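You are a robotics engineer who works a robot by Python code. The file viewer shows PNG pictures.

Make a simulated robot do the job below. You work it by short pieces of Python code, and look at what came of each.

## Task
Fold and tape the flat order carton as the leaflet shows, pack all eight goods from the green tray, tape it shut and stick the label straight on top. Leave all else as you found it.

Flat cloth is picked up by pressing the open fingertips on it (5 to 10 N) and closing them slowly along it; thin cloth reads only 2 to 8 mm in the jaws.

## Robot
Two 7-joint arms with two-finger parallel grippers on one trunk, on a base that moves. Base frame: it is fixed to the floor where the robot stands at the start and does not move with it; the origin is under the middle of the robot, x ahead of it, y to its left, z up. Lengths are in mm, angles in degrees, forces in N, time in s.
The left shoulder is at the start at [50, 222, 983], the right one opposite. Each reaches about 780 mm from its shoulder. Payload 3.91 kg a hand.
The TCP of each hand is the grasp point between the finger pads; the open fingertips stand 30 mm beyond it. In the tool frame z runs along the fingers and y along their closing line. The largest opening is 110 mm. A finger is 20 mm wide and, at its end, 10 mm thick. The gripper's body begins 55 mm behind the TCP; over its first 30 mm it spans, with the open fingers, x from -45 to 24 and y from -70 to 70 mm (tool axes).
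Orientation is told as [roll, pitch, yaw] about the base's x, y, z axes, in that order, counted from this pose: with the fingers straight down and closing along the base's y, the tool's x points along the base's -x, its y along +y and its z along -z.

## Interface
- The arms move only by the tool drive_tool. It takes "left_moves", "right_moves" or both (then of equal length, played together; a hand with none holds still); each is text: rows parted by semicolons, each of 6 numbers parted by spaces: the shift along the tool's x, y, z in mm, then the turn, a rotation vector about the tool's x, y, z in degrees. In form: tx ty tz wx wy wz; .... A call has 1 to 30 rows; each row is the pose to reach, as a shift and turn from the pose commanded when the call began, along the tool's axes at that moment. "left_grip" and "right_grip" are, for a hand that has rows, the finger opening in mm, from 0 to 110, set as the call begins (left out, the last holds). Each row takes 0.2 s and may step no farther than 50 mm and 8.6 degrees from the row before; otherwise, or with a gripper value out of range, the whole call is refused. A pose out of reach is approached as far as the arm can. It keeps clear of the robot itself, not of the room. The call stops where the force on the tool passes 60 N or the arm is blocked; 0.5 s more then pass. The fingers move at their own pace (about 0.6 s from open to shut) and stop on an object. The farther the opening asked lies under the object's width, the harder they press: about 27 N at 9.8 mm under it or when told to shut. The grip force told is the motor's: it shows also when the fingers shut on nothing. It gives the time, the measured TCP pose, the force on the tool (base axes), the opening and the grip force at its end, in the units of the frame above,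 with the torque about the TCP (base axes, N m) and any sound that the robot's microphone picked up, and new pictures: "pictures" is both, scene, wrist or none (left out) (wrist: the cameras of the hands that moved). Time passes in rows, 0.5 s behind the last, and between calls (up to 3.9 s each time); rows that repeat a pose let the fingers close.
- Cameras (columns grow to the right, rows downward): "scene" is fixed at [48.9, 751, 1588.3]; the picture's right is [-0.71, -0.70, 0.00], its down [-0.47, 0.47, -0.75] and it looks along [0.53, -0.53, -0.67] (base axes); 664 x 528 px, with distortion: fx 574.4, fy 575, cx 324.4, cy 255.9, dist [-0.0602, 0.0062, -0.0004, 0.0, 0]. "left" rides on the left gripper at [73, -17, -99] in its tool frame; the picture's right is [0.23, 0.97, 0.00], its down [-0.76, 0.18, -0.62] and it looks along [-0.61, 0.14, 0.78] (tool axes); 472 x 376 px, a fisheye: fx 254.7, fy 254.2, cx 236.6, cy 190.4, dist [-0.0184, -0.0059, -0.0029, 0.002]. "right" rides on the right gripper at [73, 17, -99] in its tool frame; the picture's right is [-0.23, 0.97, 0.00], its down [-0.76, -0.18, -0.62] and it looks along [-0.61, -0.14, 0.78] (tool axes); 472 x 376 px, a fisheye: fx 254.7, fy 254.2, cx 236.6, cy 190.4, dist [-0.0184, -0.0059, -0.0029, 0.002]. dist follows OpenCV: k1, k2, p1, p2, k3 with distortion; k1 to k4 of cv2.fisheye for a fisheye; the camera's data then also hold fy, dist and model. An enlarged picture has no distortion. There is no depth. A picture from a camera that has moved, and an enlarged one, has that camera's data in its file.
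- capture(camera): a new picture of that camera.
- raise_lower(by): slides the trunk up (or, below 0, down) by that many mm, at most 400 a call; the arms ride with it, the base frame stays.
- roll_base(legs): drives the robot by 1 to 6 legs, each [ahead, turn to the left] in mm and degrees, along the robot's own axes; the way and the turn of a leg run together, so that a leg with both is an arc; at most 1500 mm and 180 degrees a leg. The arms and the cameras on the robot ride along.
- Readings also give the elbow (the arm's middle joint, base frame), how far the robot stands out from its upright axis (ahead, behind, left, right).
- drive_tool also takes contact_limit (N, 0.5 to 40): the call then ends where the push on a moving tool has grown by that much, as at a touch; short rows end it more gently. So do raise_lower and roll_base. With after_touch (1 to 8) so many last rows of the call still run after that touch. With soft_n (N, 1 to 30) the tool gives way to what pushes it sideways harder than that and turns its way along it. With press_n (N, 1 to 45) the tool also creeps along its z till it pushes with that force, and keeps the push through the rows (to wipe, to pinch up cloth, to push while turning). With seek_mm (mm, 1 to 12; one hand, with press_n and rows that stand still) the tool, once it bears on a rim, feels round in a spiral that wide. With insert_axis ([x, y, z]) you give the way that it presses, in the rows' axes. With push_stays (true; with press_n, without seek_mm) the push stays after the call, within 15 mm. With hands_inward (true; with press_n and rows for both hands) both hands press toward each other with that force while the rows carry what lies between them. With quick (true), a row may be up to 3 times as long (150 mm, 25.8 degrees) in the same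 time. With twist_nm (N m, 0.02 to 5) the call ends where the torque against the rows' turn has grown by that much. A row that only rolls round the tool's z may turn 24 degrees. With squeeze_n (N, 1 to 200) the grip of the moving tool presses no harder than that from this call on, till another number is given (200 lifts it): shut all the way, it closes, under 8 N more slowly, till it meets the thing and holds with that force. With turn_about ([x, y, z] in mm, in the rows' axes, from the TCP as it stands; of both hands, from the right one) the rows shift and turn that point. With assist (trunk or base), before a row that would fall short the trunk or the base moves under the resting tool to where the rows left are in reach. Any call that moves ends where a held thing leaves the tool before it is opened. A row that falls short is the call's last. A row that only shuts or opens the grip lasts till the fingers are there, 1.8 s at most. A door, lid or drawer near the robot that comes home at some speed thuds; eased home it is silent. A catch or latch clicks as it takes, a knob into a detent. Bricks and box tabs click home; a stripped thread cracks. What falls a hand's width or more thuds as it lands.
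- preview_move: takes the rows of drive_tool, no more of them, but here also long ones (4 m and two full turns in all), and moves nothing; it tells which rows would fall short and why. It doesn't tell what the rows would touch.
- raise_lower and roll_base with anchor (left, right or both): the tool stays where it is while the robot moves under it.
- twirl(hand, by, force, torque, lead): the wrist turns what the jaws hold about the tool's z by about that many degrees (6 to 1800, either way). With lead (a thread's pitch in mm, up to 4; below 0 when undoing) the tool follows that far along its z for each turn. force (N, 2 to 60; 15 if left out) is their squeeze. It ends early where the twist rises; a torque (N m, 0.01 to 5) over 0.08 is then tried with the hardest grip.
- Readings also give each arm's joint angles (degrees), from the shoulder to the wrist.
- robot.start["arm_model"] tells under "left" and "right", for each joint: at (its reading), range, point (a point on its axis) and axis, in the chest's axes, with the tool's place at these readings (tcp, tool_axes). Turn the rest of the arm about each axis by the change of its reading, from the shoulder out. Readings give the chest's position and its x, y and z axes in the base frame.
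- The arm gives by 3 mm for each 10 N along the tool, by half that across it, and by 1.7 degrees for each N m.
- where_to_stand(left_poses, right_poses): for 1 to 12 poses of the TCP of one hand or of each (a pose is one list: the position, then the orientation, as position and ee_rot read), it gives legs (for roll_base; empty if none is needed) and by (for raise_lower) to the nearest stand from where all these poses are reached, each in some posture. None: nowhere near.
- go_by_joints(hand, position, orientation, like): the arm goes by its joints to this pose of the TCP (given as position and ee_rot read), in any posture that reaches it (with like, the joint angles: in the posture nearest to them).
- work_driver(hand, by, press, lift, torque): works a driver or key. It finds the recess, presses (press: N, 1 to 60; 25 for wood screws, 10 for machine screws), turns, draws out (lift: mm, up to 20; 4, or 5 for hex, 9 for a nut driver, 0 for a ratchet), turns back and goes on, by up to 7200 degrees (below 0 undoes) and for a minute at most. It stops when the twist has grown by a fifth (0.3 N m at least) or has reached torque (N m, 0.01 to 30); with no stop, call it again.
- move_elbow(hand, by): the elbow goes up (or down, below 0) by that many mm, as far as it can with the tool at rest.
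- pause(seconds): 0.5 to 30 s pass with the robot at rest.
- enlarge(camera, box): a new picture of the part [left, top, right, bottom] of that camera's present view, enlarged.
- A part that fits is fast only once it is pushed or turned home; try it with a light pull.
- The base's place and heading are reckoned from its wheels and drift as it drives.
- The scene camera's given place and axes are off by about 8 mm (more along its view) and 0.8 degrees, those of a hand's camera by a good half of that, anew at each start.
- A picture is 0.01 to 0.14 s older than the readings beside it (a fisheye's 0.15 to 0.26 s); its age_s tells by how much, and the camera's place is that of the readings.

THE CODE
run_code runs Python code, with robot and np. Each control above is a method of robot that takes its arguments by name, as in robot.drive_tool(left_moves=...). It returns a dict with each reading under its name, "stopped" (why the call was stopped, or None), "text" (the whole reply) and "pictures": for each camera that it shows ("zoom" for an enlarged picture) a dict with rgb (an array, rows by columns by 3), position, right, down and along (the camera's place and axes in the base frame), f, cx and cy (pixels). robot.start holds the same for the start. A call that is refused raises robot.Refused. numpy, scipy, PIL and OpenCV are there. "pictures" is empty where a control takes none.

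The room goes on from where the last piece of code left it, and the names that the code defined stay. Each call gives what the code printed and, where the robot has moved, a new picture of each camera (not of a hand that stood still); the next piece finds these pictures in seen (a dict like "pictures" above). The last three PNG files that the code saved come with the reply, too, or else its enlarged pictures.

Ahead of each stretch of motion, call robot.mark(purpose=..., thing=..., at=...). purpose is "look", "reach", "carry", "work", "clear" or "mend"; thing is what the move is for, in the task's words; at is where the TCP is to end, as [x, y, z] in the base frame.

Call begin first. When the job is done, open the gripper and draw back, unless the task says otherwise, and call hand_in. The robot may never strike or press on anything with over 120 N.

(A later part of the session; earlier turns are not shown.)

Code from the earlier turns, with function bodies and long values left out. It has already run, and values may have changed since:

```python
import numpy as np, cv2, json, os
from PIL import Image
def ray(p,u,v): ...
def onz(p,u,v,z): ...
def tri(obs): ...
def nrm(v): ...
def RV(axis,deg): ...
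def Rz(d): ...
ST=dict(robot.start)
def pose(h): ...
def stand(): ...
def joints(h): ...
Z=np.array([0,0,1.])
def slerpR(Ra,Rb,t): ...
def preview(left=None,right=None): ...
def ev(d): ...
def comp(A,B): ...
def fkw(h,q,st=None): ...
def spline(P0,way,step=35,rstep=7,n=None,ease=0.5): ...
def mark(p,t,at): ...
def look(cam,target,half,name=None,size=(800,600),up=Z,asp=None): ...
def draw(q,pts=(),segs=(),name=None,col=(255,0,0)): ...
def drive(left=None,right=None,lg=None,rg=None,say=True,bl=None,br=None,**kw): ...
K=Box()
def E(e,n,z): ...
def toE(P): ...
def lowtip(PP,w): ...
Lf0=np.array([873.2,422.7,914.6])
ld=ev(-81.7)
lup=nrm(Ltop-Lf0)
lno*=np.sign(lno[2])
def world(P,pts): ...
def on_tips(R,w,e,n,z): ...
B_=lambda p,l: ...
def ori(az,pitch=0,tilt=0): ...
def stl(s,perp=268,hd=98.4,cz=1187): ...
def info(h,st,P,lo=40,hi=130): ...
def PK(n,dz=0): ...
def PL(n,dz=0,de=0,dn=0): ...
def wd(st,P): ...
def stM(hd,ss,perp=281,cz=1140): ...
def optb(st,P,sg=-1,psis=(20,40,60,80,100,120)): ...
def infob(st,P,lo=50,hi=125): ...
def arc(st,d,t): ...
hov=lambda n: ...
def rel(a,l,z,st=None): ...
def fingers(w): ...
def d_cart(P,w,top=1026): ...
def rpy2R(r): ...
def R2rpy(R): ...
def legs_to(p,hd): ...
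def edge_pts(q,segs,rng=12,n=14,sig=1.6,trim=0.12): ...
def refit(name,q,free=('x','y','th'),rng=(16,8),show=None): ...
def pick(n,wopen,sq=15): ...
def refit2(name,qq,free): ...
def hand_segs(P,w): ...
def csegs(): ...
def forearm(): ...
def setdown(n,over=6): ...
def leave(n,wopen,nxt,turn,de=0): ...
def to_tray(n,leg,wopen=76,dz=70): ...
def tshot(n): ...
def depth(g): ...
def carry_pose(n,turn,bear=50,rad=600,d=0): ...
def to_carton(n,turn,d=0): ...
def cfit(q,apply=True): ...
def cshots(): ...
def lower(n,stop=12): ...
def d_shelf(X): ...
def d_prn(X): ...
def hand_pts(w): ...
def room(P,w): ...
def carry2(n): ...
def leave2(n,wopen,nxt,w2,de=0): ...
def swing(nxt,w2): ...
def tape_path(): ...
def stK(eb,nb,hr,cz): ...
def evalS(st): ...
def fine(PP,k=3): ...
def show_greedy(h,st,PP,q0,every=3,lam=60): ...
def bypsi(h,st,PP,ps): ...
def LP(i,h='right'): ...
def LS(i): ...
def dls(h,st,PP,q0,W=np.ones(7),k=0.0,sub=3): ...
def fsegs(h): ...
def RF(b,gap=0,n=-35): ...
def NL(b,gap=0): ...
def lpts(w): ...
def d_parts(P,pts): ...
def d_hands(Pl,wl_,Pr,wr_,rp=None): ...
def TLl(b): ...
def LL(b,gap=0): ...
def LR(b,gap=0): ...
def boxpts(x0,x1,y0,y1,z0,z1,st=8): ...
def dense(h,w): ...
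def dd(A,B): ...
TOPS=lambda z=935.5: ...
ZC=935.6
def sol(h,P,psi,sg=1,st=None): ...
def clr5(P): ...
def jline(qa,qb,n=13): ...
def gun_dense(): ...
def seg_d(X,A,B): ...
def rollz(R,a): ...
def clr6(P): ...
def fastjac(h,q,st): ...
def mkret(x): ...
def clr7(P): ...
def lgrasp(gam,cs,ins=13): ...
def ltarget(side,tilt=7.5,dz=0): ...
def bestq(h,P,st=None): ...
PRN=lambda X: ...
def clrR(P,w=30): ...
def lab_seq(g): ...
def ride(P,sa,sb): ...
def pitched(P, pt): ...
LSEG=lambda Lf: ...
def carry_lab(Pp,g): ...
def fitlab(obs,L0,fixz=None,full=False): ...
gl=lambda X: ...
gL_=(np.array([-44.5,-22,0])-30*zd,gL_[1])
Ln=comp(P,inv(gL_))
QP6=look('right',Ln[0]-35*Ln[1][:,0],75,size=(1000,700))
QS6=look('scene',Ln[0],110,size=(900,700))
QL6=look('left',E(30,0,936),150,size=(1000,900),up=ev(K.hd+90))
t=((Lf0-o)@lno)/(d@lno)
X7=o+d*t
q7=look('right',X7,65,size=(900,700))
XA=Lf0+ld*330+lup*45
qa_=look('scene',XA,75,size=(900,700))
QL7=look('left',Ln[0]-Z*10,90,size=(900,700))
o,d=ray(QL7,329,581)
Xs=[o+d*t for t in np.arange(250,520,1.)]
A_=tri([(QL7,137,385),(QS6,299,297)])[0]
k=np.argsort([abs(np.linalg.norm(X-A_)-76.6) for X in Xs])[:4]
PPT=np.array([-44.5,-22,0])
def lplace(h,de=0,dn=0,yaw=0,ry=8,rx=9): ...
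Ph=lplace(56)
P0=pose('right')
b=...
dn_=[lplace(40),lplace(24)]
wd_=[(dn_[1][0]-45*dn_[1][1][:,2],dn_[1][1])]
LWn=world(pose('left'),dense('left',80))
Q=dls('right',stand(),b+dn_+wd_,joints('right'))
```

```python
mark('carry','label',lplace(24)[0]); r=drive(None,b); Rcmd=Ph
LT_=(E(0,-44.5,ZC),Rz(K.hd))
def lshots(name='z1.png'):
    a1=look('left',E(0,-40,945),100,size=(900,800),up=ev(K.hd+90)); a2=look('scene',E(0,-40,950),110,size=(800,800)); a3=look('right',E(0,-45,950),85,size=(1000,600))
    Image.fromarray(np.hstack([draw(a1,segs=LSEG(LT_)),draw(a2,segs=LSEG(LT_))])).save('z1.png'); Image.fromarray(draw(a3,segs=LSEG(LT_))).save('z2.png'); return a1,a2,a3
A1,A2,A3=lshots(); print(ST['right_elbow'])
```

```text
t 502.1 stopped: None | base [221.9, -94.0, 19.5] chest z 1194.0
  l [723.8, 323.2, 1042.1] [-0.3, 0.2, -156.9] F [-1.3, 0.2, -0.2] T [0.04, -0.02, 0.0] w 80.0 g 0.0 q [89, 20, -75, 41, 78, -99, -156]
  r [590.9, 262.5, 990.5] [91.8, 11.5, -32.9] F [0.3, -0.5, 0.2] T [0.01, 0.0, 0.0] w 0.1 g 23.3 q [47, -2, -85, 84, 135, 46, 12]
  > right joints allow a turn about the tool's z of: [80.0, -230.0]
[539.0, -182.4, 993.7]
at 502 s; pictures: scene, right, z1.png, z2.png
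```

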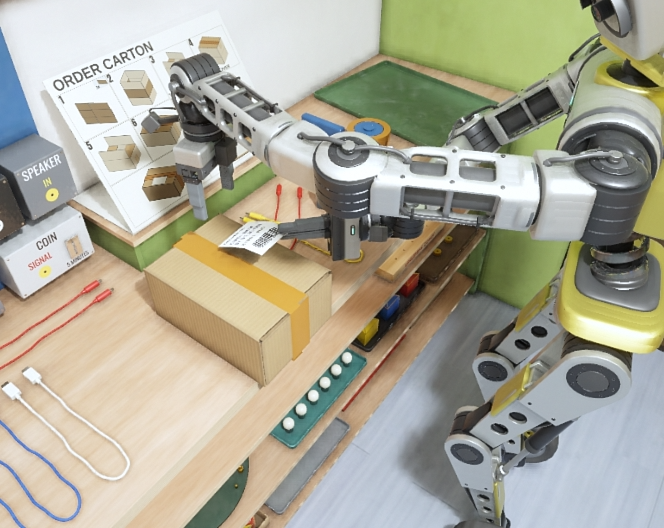

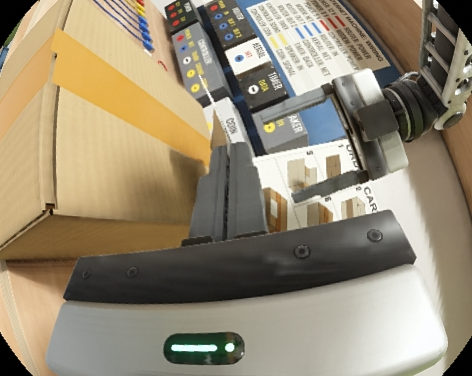

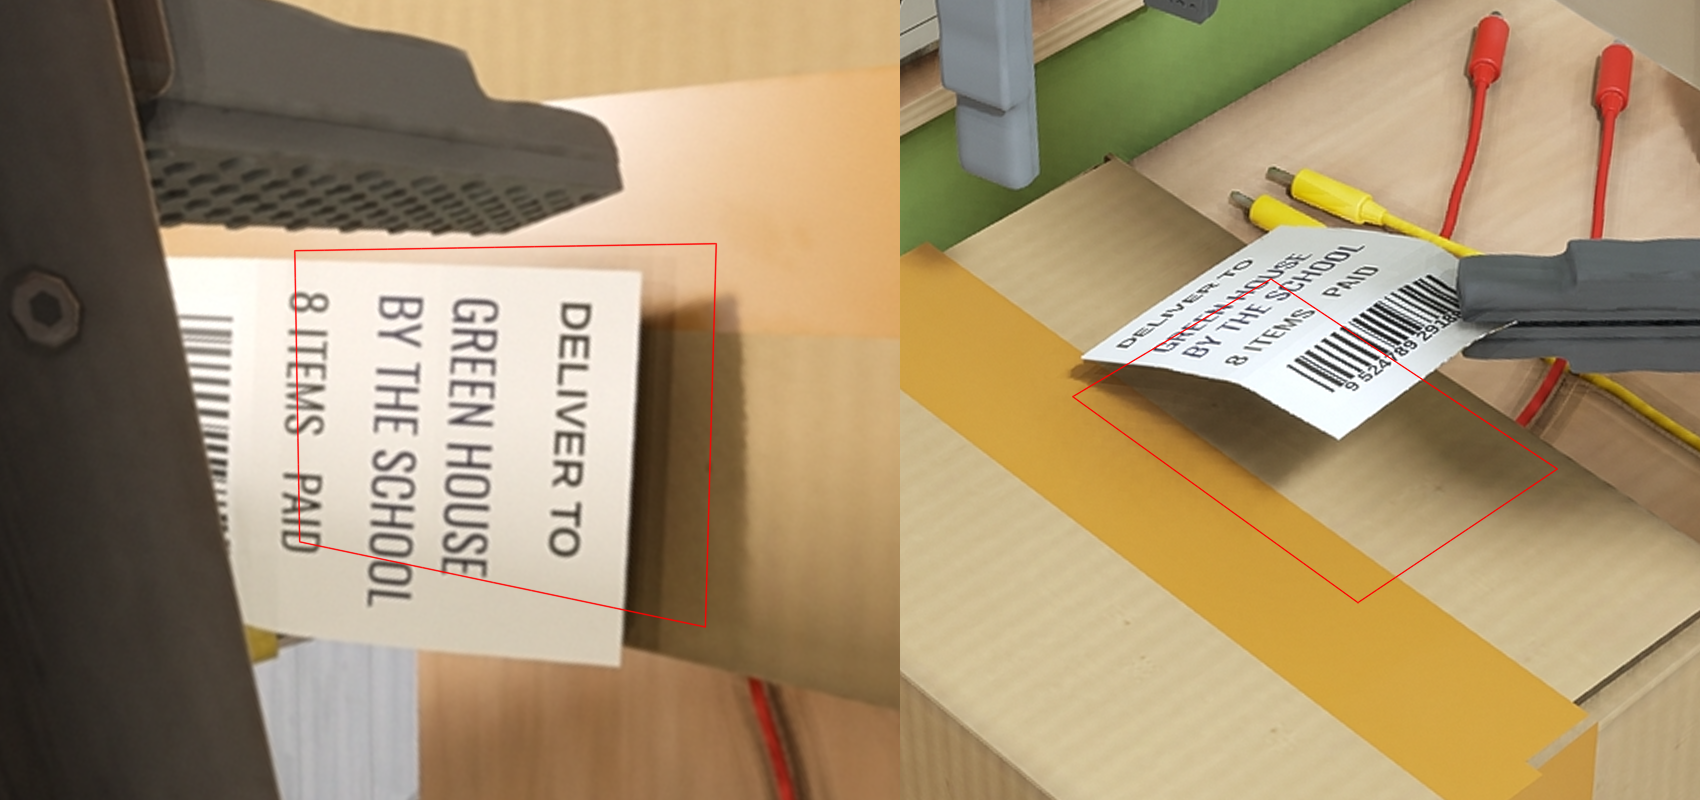

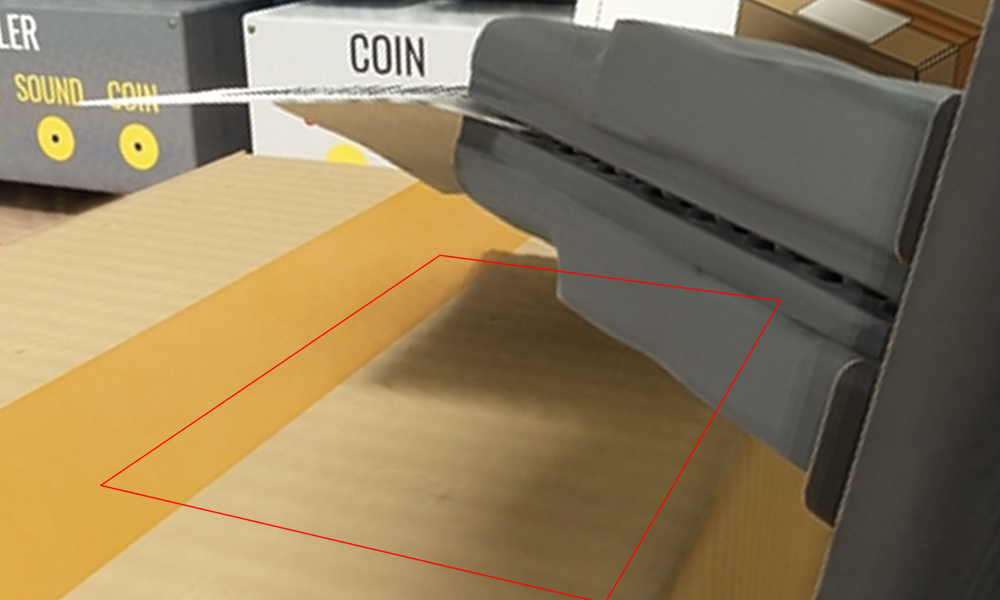

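```python
print('scene tapeR',[np.round(toE(onz(A2,u,v,936))[:2],1).tolist() for u,v in [(30,243),(420,512),(688,712)]],'tapeL',[np.round(toE(onz(A2,u,v,936))[:2],1).tolist() for u,v in [(0,388),(547,800)]],'corner',np.round(toE(onz(A2,208,160,936)),1))
print('left tapeR',[np.round(toE(onz(A1,u,v,936))[:2],1).tolist() for u,v in [(750,334),(895,338)]],'tapeL',[np.round(toE(onz(A1,u,v,936))[:2],1).tolist() for u,v in [(560,100),(890,66)]],'edgeR',[np.round(toE(onz(A1,u,v,936))[:2],1).tolist() for u,v in [(640,650),(890,703)]])
print('right tapeR',[np.round(toE(onz(A3,u,v,936))[:2],1).tolist() for u,v in [(60,597),(300,415),(520,243)]],'tapeL',[np.round(toE(onz(A3,u,v,936))[:2],1).tolist() for u,v in [(0,408),(415,183)]])
def shifted(q,d): q=dict(q); q['position']=np.array(q['position'])+d; return q
pr=np.array([toE(onz(A2,u,v,936)) for u,v in [(30,243),(420,512),(688,712)]]); dsh=-(pr[:,1].mean()+23)*ev(K.hd+90)-(pr[[0,2],0].mean()-3)*ev(K.hd); print(np.round(dsh,1)); A2s=shifted(A2,dsh)
for nm_,ob in dict(farL=[(A1,642,271),(A2s,182,358)],farR=[(A1,620,667),(A2s,382,225)],nearL=[(A3,78,104),(A2s,439,439)],farL2=[(A1,642,271),(A3,446,193)]).items():
    X,e_=tri(ob); print(nm_,np.round(toE(X),1),e_)
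P=pose('right'); print('pinch',np.round(toE(P[0]+30*P[1][:,2]),1))
```

```text
scene tapeR [[138.9, -20.9], [-25.7, -23.1], [-127.2, -20.4]] tapeL [[93.3, 27.0], [-123.8, 27.3]] corner [133.3 -86.  936. ]
left tapeR [[65.1, -23.5], [91.7, -23.3]] tapeL [[22.1, 24.1], [88.7, 23.6]] edgeR [[43.4, -90.7], [93.9, -89.7]]
right tapeR [[-82.6, -20.9], [-27.0, -21.2], [71.5, -20.2]] tapeL [[-43.7, 25.6], [110.3, 26.1]]
[-2.6 -1.9 -0. ]
farL [ 50.6 -10.4 951.2] [1.3, 1.3]
farR [ 50.5 -85.8 957.5] [0.6, 0.6]
nearL [-53.8  -6.8 990.1] [0.6, 0.6]
farL2 [ 50.4 -11.5 952.4] [0.1, 0.1]
pinch [-39.5 -64.4 991.4]
at 502 s; pictures: none, as the robot has not moved
```

```python
Pd=lplace(24,de=2,dn=1.5,yaw=1.2,rx=12); Pm=lplace(46,de=2,dn=1.5,yaw=1.2,rx=12)
Rl=ori(K.hd+14,0); Lpre=on_tips(Rl,44,37,-45,ZC+30)
b=spline(Rcmd,[Pm,Pd],n=7,ease=0.6); a=spline(pose('left'),[Lpre],n=7,ease=0.8)
print(preview(a,b)['text'][:100],clrR(Pd,0),dd(world(Pd,dense('right',0)),world(Lpre,dense('left',44))))
mark('carry','label',Pd[0]); r=drive(a,b,lg=44,br=Rcmd); Rcmd=Pd
A1,A2,A3=lshots()
```

```text
every row is in reach [332 174  71   3 270] 64
t 504.4 stopped: None | base [221.9, -94.0, 19.5] chest z 1193.9
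  l [681.6, 317.2, 993.9] [0.4, -0.2, -158.2] F [0.2, 0.3, -0.1] T [0.01, 0.02, -0.04] w 43.9 g 0.2 q [81, 31, -74, 63, 78, -96, -148]
  r [593.9, 262.2, 958.6] [94.2, 13.7, -31.7] F [0.2, 0.2, -0.1] T [0.01, 0.03, 0.01] w 0.1 g 22.6 q [43, -3, -85, 77, 123, 43, 24]
  > left joints allow a turn about the tool's z of: [20.0, -330.0]
  > right joints allow a turn about the tool's z of: [100.0, -240.0]
at 504 s; pictures: scene, right, left, z1.png, z2.png
```

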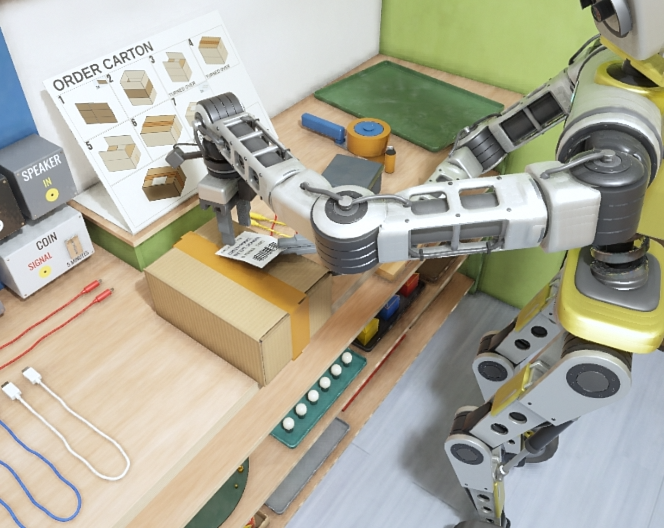

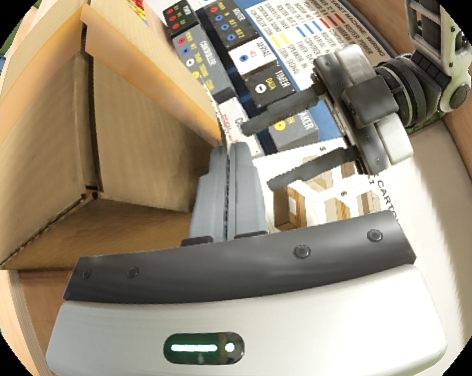

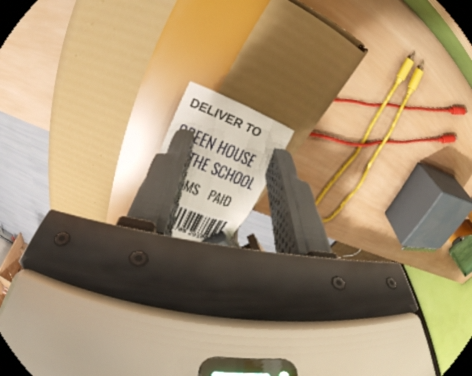

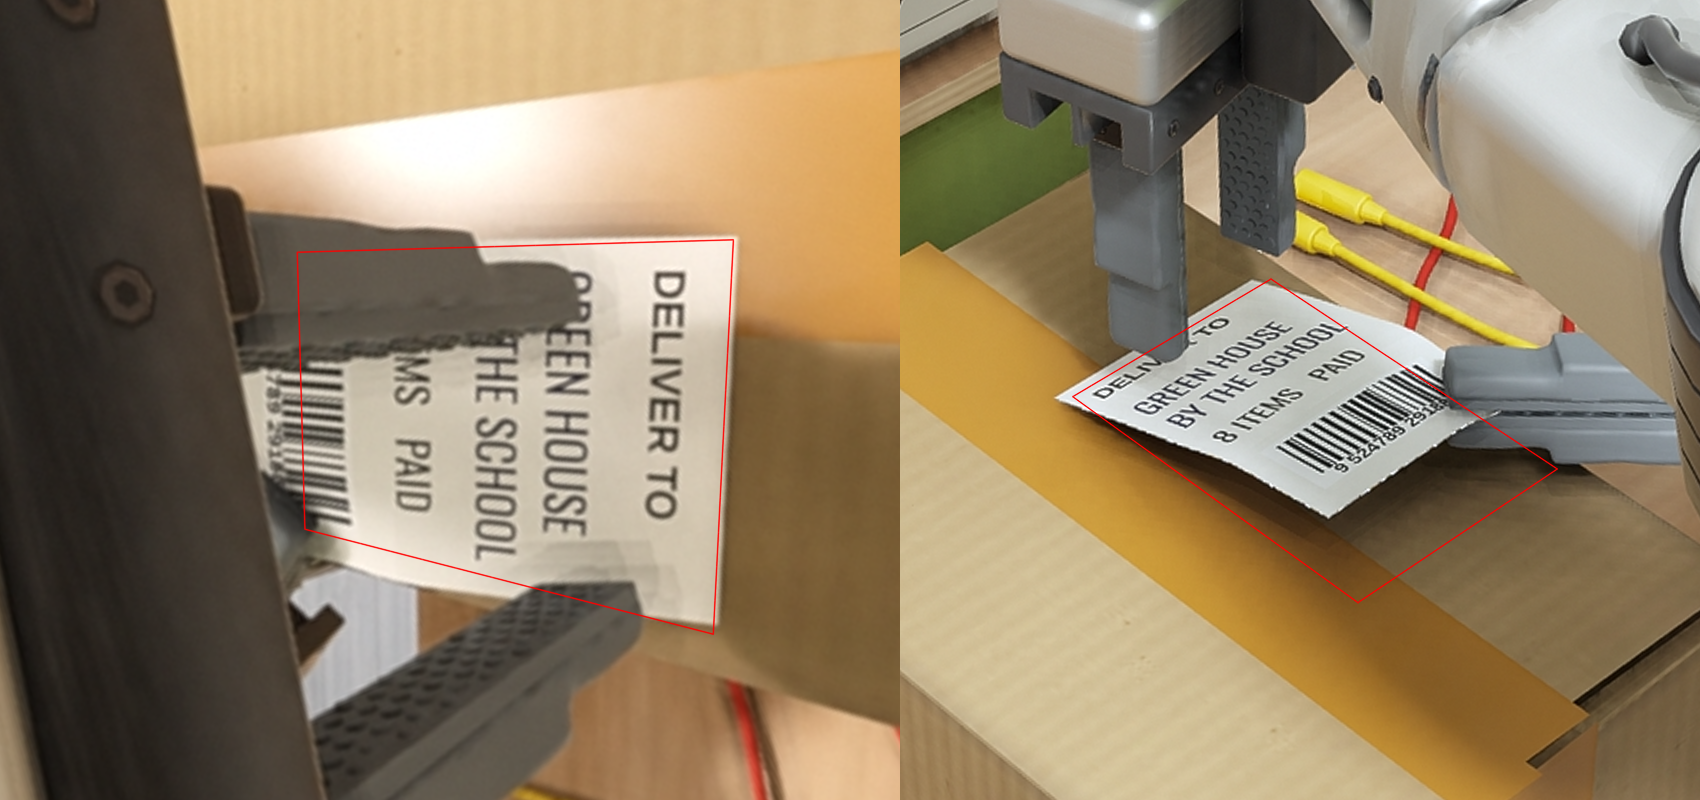

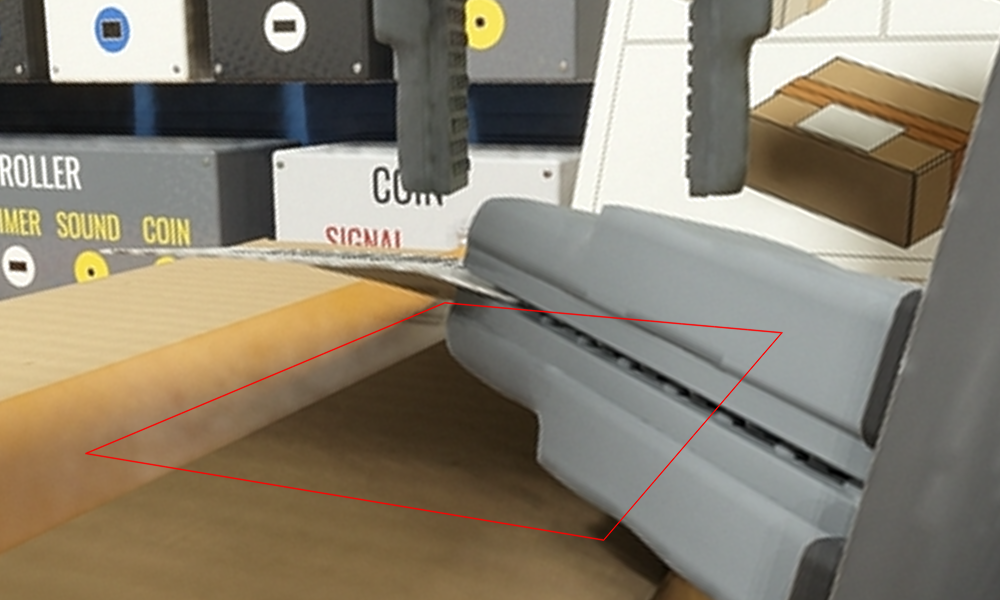

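```python
Lp1=on_tips(Rl,44,41,-44,ZC-3.5); a=[on_tips(Rl,44,39,-44,ZC+18),on_tips(Rl,44,41,-44,ZC+7),on_tips(Rl,44,41,-44,ZC+1.5),Lp1]
mark('work','label, pressed on',Lp1[0]); r=drive(a,None); Lcmd=Lp1; print(lowtip([pose('left')],44))
A1,A2,A3=lshots()
```

```text
t 505.5 stopped: None | base [221.9, -94.0, 19.5] chest z 1194.0
  l [682.5, 317.9, 965.0] [-0.2, 0.1, -158.8] F [-2.4, -0.3, 7.3] T [-0.16, 0.06, -0.05] w 44.2 g 0.1 q [78, 30, -74, 62, 76, -93, -149]
  r [595.1, 263.0, 957.3] [94.1, 13.7, -31.8] F [3.1, 0.4, -0.9] T [-0.06, 0.09, -0.08] w 0.1 g 23.3 q [43, -3, -85, 77, 123, 43, 24]
  > left joints allow a turn about the tool's z of: [20.0, -340.0]
[[37, -78, 935]]
at 506 s; pictures: scene, left, z1.png, z2.png
```

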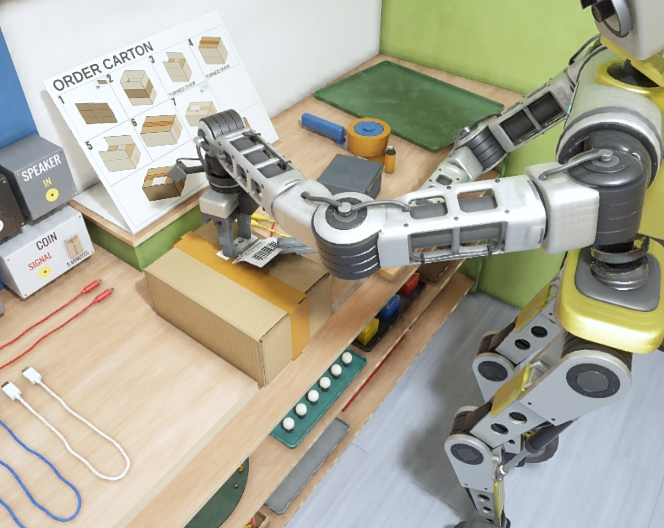

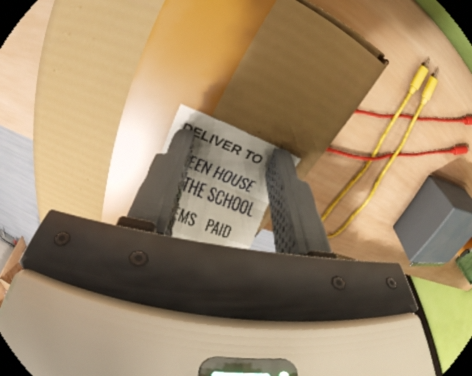

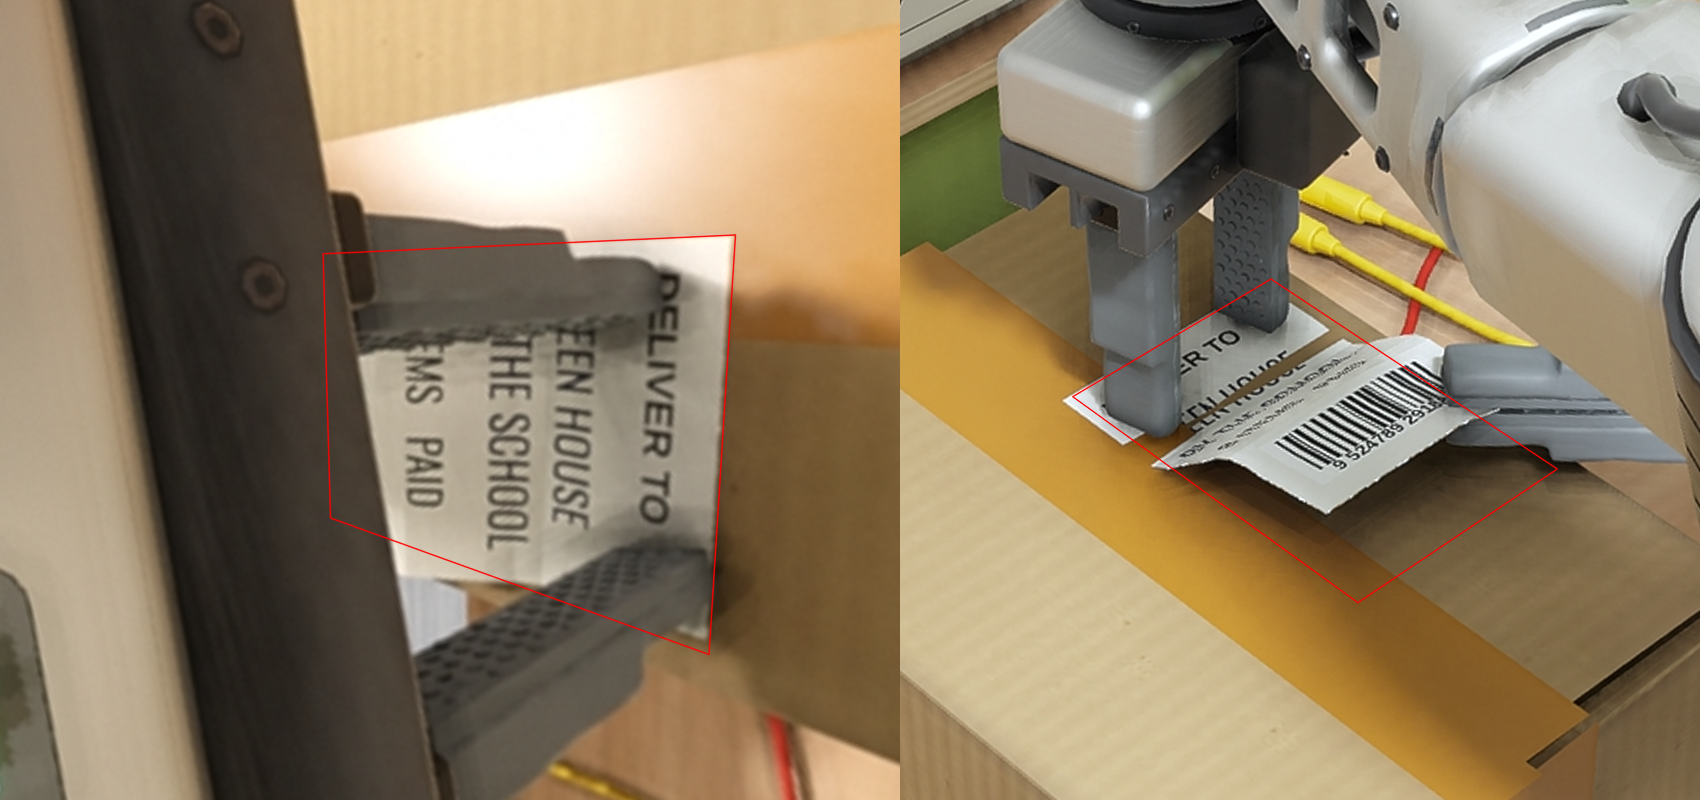

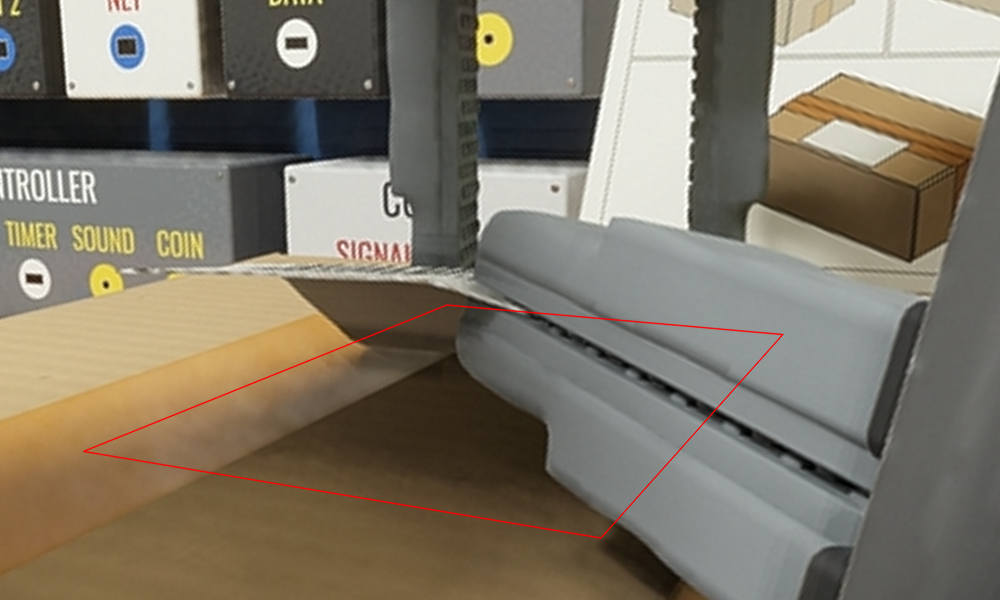

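```python
bk=-nrm(Rcmd[1][:,2]*[1,1,0])
b=[(Rcmd[0]+Z*2+ev(K.hd)*1,Rcmd[1])]+[(Rcmd[0]+Z*z_+bk*d_,Rcmd[1]) for d_,z_ in ((3,3),(12,3),(26,3),(44,3),(62,4),(75,5))]
print(preview(None,b)['text'][:80],[clrR(P,6)[3] for P in b])
mark('clear','label',b[-1][0]); r=drive(None,b,rg=6,br=Rcmd); Rcmd=b[-1]
A1,A2,A3=lshots()
```

```text
every row is in reach [np.int64(2), np.int64(3), np.int64(5), np.int64(8), np.int64(14), np.int64(20), np.int64(27)]
t 507.7 stopped: None | base [221.9, -94.0, 19.5] chest z 1191.5
  l [682.9, 319.1, 965.1] [-0.1, 0.1, -158.8] F [-1.4, -0.6, 7.3] T [-0.12, 0.02, -0.02] w 43.9 g 0.1 q [78, 30, -74, 62, 76, -93, -149]
  r [551.6, 199.8, 961.2] [94.2, 13.7, -32.0] F [-0.6, 0.2, 0.4] T [0.01, 0.0, 0.01] w 6.3 g 0.0 q [39, 7, -88, 97, 125, 51, 16]
  > right joints allow a turn about the tool's z of: [110.0, -240.0]
at 508 s; pictures: scene, right, z1.png, z2.png
```

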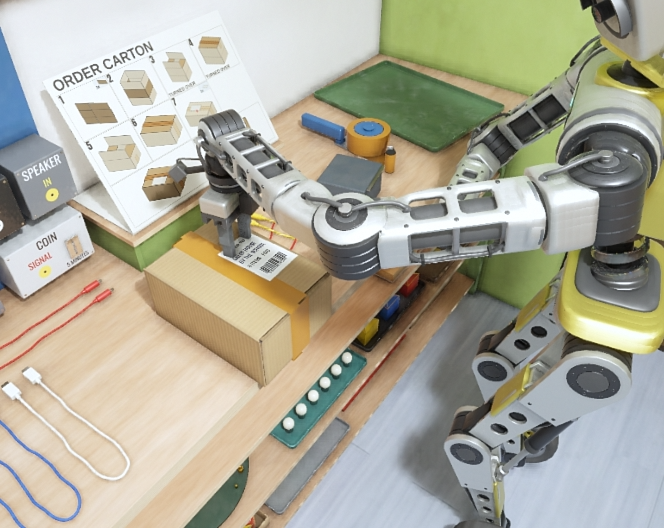

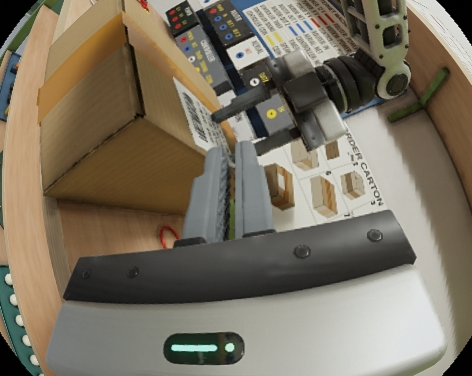

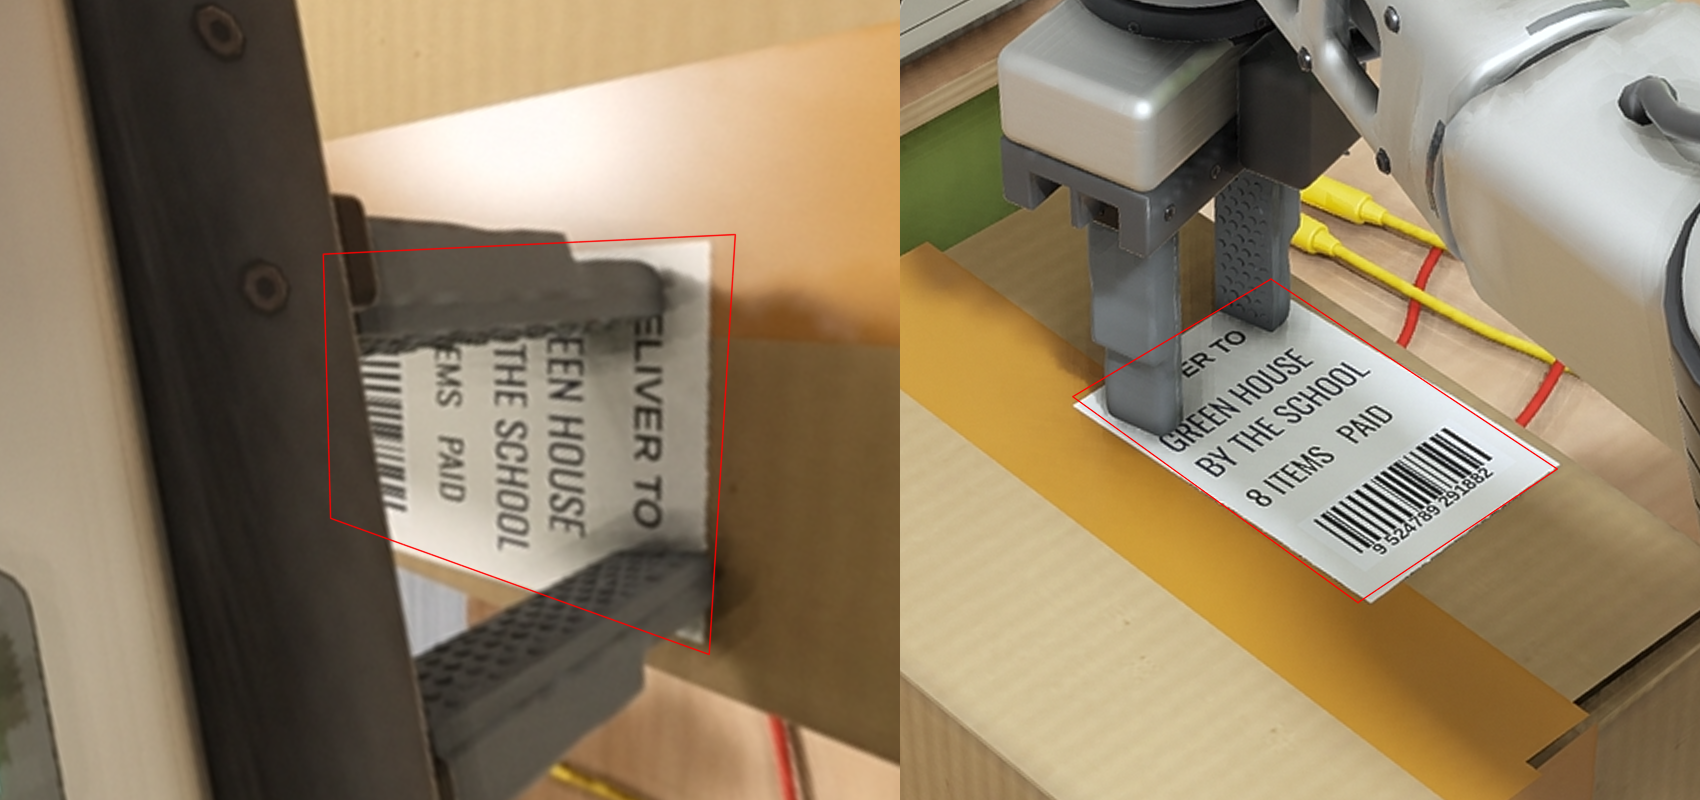

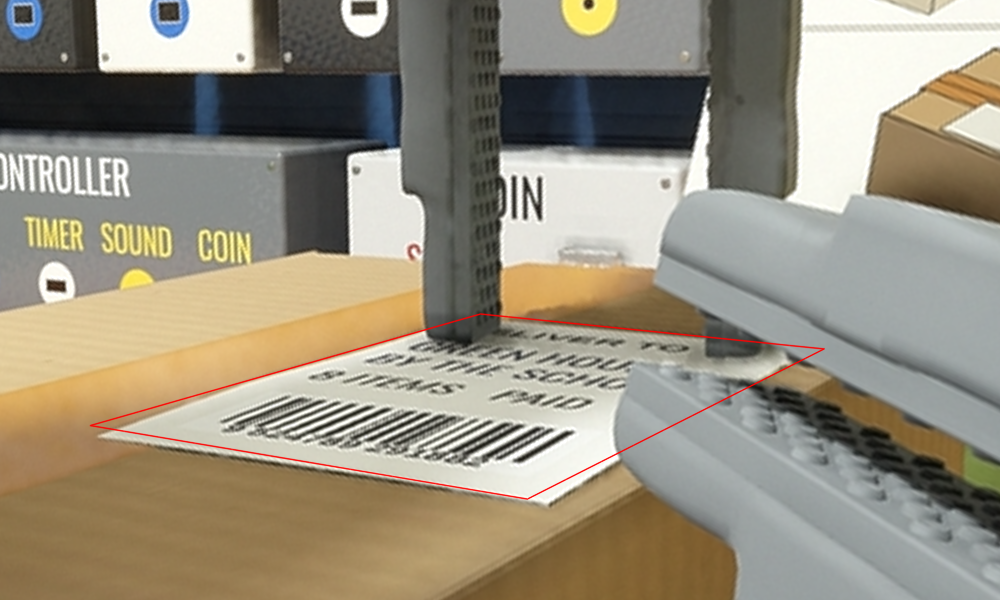

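```python
a=[]; e0=41
for e1 in (20,-2,-24,-46):
    a+=[on_tips(Rl,44,e0-1,-44,ZC+5),on_tips(Rl,44,e1+2,-44,ZC+5)]+[on_tips(Rl,44,e1,-44,ZC-4)]*3; e0=e1
Rrest=(Rcmd[0]+np.array([-15,-150,65]),pitched(Rcmd,10))
b=spline(Rcmd,[Rrest],n=9,ease=0.8)
print(preview(a,b+[b[-1]]*(len(a)-len(b)))['text'][:200],np.array([clrR(P,60) for P in b]).min(0),min(dd(world(P,dense('left',44)),world(Q_,dense('right',60))) for P,Q_ in zip(a,b)))
Q=dls('right',stand(),b,joints('right')); print(np.round(Q[-1]),np.round(fkw('right',Q[-1])[2][3]))
```

```text
every row is in reach [283 153  88  22 322] 104
[ 42.  34. -87. 139. 148.  63.  -3.] [ 557. -368. 1002.]
at 508 s; pictures: scene
```

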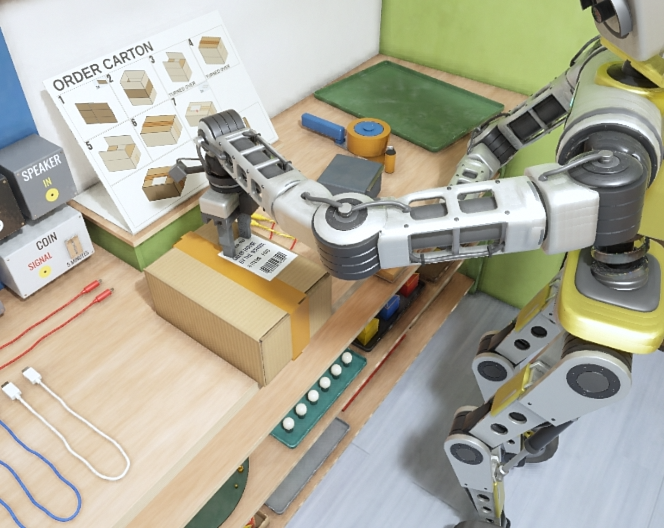

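```python
Rrest=(Rcmd[0]+np.array([18,-140,55]),Rcmd[1]); b=spline(Rcmd,[(Rcmd[0]+np.array([-4,-45,14]),Rcmd[1]),Rrest],n=9,ease=0.8)
print(np.array([clrR(P,60) for P in b]).min(0),np.round(dls('right',stand(),b,joints('right'))[-1]))
mark('work','label, pressed on',a[-1][0]); r=drive(a,b,rg=60,bl=Lcmd,br=Rcmd); Lcmd=a[-1]; Rcmd=Rrest; print(lowtip([pose('left')],44))
A1,A2,A3=lshots()
```

```text
[253 131  86  21 322] [ 40.  36. -87. 129. 131.  52.  12.]
t 511.8 stopped: None | base [221.9, -93.9, 19.5] chest z 1193.7
  l [596.7, 308.9, 965.2] [-0.1, 0.2, -158.7] F [-1.6, 2.3, 8.0] T [-0.09, 0.0, -0.04] w 43.8 g 0.1 q [73, 47, -73, 91, 78, -94, -137]
  r [569.6, 60.8, 1017.9] [94.0, 13.7, -31.9] F [0.1, -0.5, -0.3] T [-0.01, -0.01, 0.01] w 60.2 g 0.1 q [40, 35, -87, 128, 130, 52, 12]
  > left_mean force: [-0.33, 1.98, 6.87]
  > right_mean force: [0.25, 0.04, -0.37]
  > left joints allow a turn about the tool's z of: [30.0, -310.0]
  > right joints allow a turn about the tool's z of: [220.0, -230.0]
[[-49, -75, 935]]
at 512 s; pictures: scene, right, left, z1.png, z2.png
```

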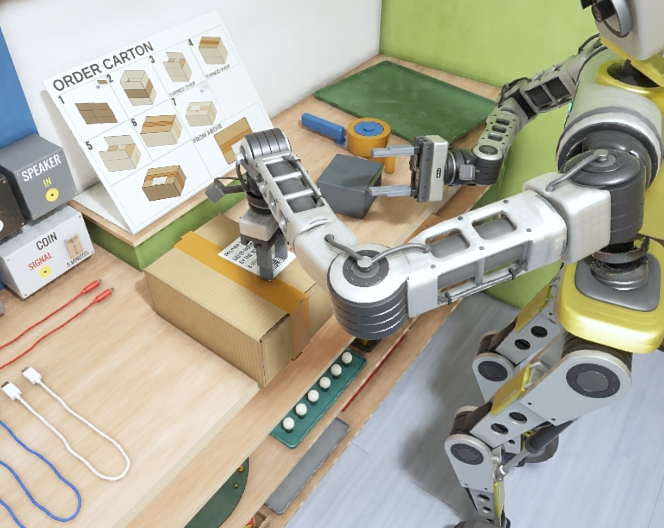

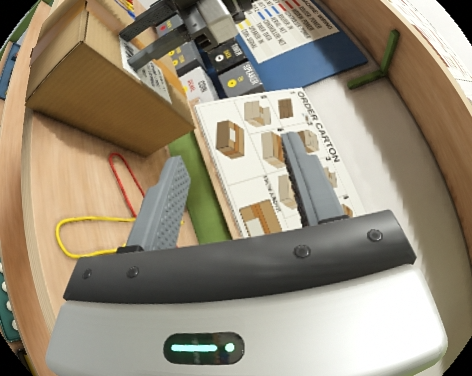

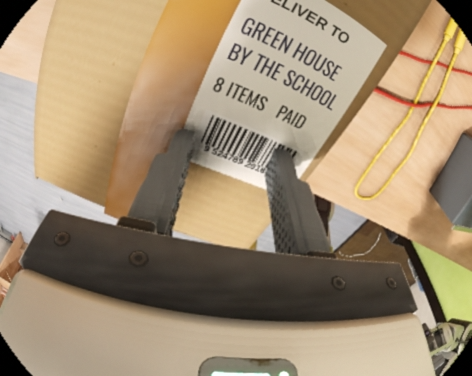

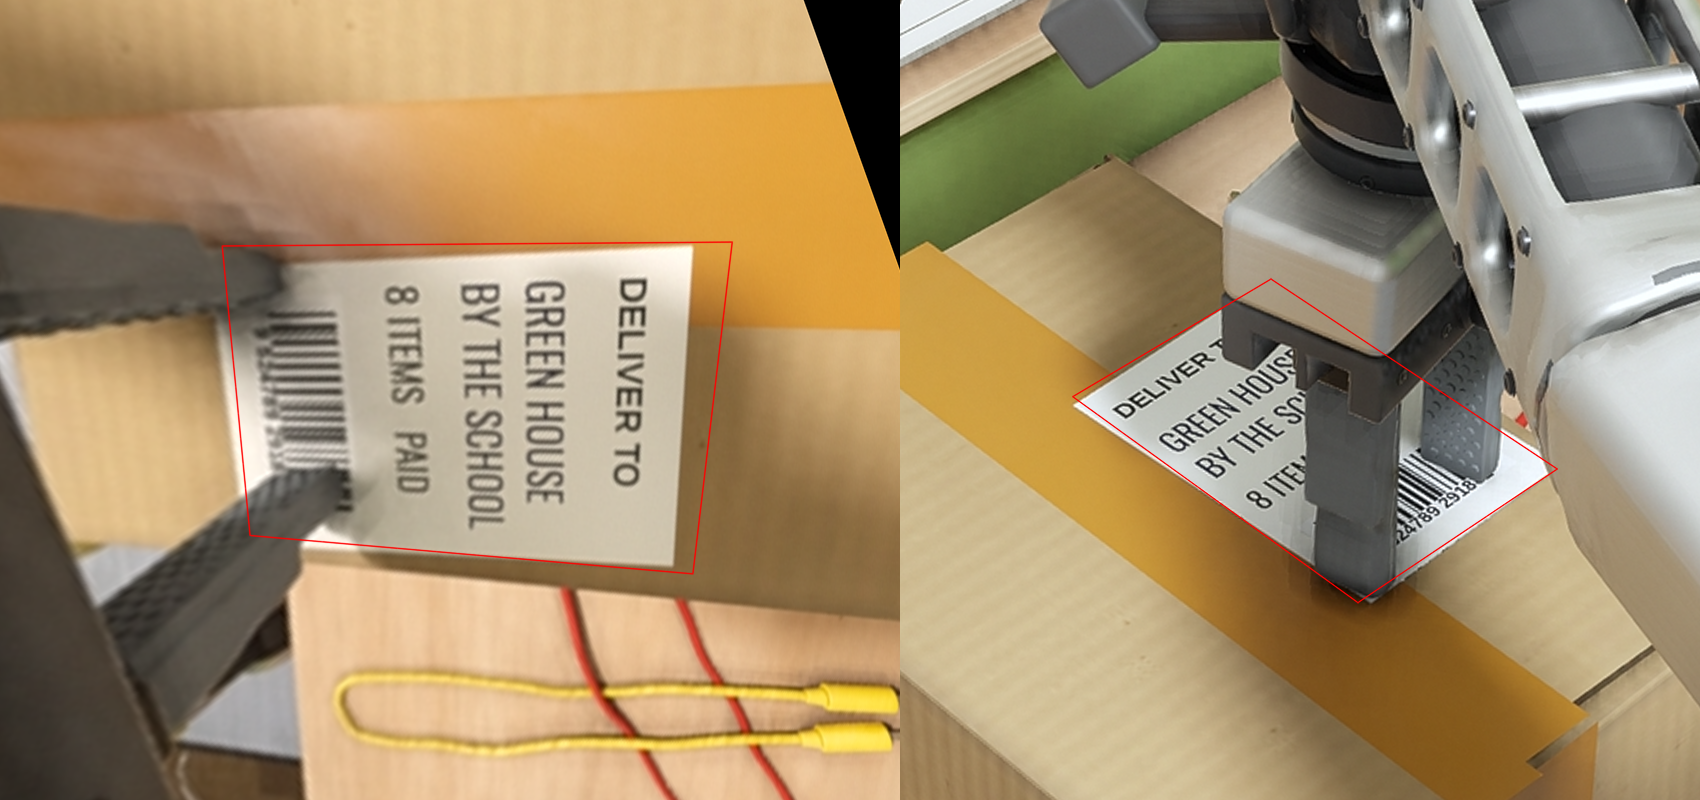

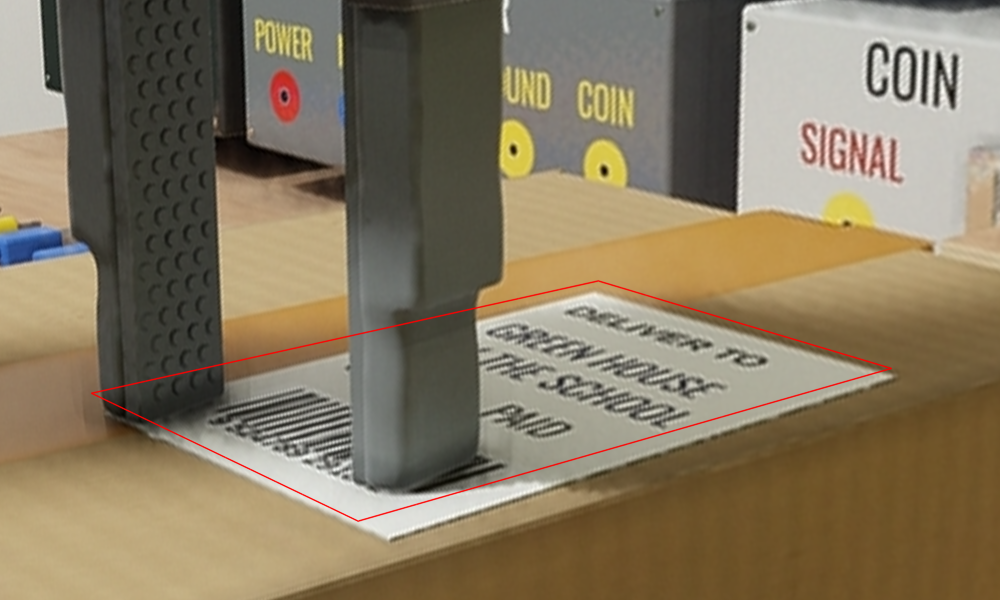

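```python
f=lambda q,pts:np.array([toE(onz(q,u,v,936))[:2] for u,v in pts]); an=lambda X:round(float(np.degrees(np.arctan2(*(X[-1]-X[0])[::-1]))),1)
lL=f(A1,[(290,263),(692,247)]); lR=f(A1,[(305,549),(673,567)]); tL=f(A1,[(10,120),(815,84)]); tR=f(A1,[(100,317),(885,330)]); eR=f(A1,[(20,541),(890,619)])
print('label',np.round(lL,1).tolist(),np.round(lR,1).tolist(),an(lL),an(lR),'tape',an(tL),an(tR),'edge',np.round(eR,1).tolist(),an(eR))
B1=look('right',E(-40,-60,936),60,size=(1000,600)); B1s=look('scene',E(20,-25,936),60,size=(700,600))
a=[on_tips(Rl,44,-46,-44+d_,ZC-3) for d_ in (1,3.5,6,7)]
mark('work','label, rubbed to check that it sticks',a[-1][0]); r=drive(a,None,bl=Lcmd); Lcmd=a[-1]
B2=look('right',E(-40,-60,936),60,size=(1000,600)); B2s=look('scene',E(20,-25,936),60,size=(700,600))
Image.fromarray(np.vstack([np.hstack([B1['rgb'],B1s['rgb']]),np.hstack([B2['rgb'],B2s['rgb']])])).save('z1.png')
```

```text
label [[-40.0, -10.3], [49.7, -7.2]] [[-41.3, -85.3], [52.8, -81.3]] 2.0 2.4 tape -0.4 -0.0 edge [[-132.6, -91.2], [100.9, -89.8]] 0.3
t 513.0 stopped: None | base [221.9, -94.0, 19.5] chest z 1193.6
  l [595.9, 314.0, 965.9] [-0.1, 0.1, -158.7] F [0.1, -2.8, 4.3] T [-0.04, 0.0, 0.03] w 44.3 g 0.6 q [73, 48, -73, 90, 79, -94, -138]
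  r [569.8, 60.5, 1017.8] [94.1, 13.7, -32.1] F [-0.1, 0.4, -0.3] T [0.01, 0.01, 0.01] w 60.2 g 0.1 q [40, 35, -87, 128, 130, 52, 12]
  > left joints allow a turn about the tool's z of: [30.0, -320.0]
at 513 s; pictures: scene, left, z1.png
```

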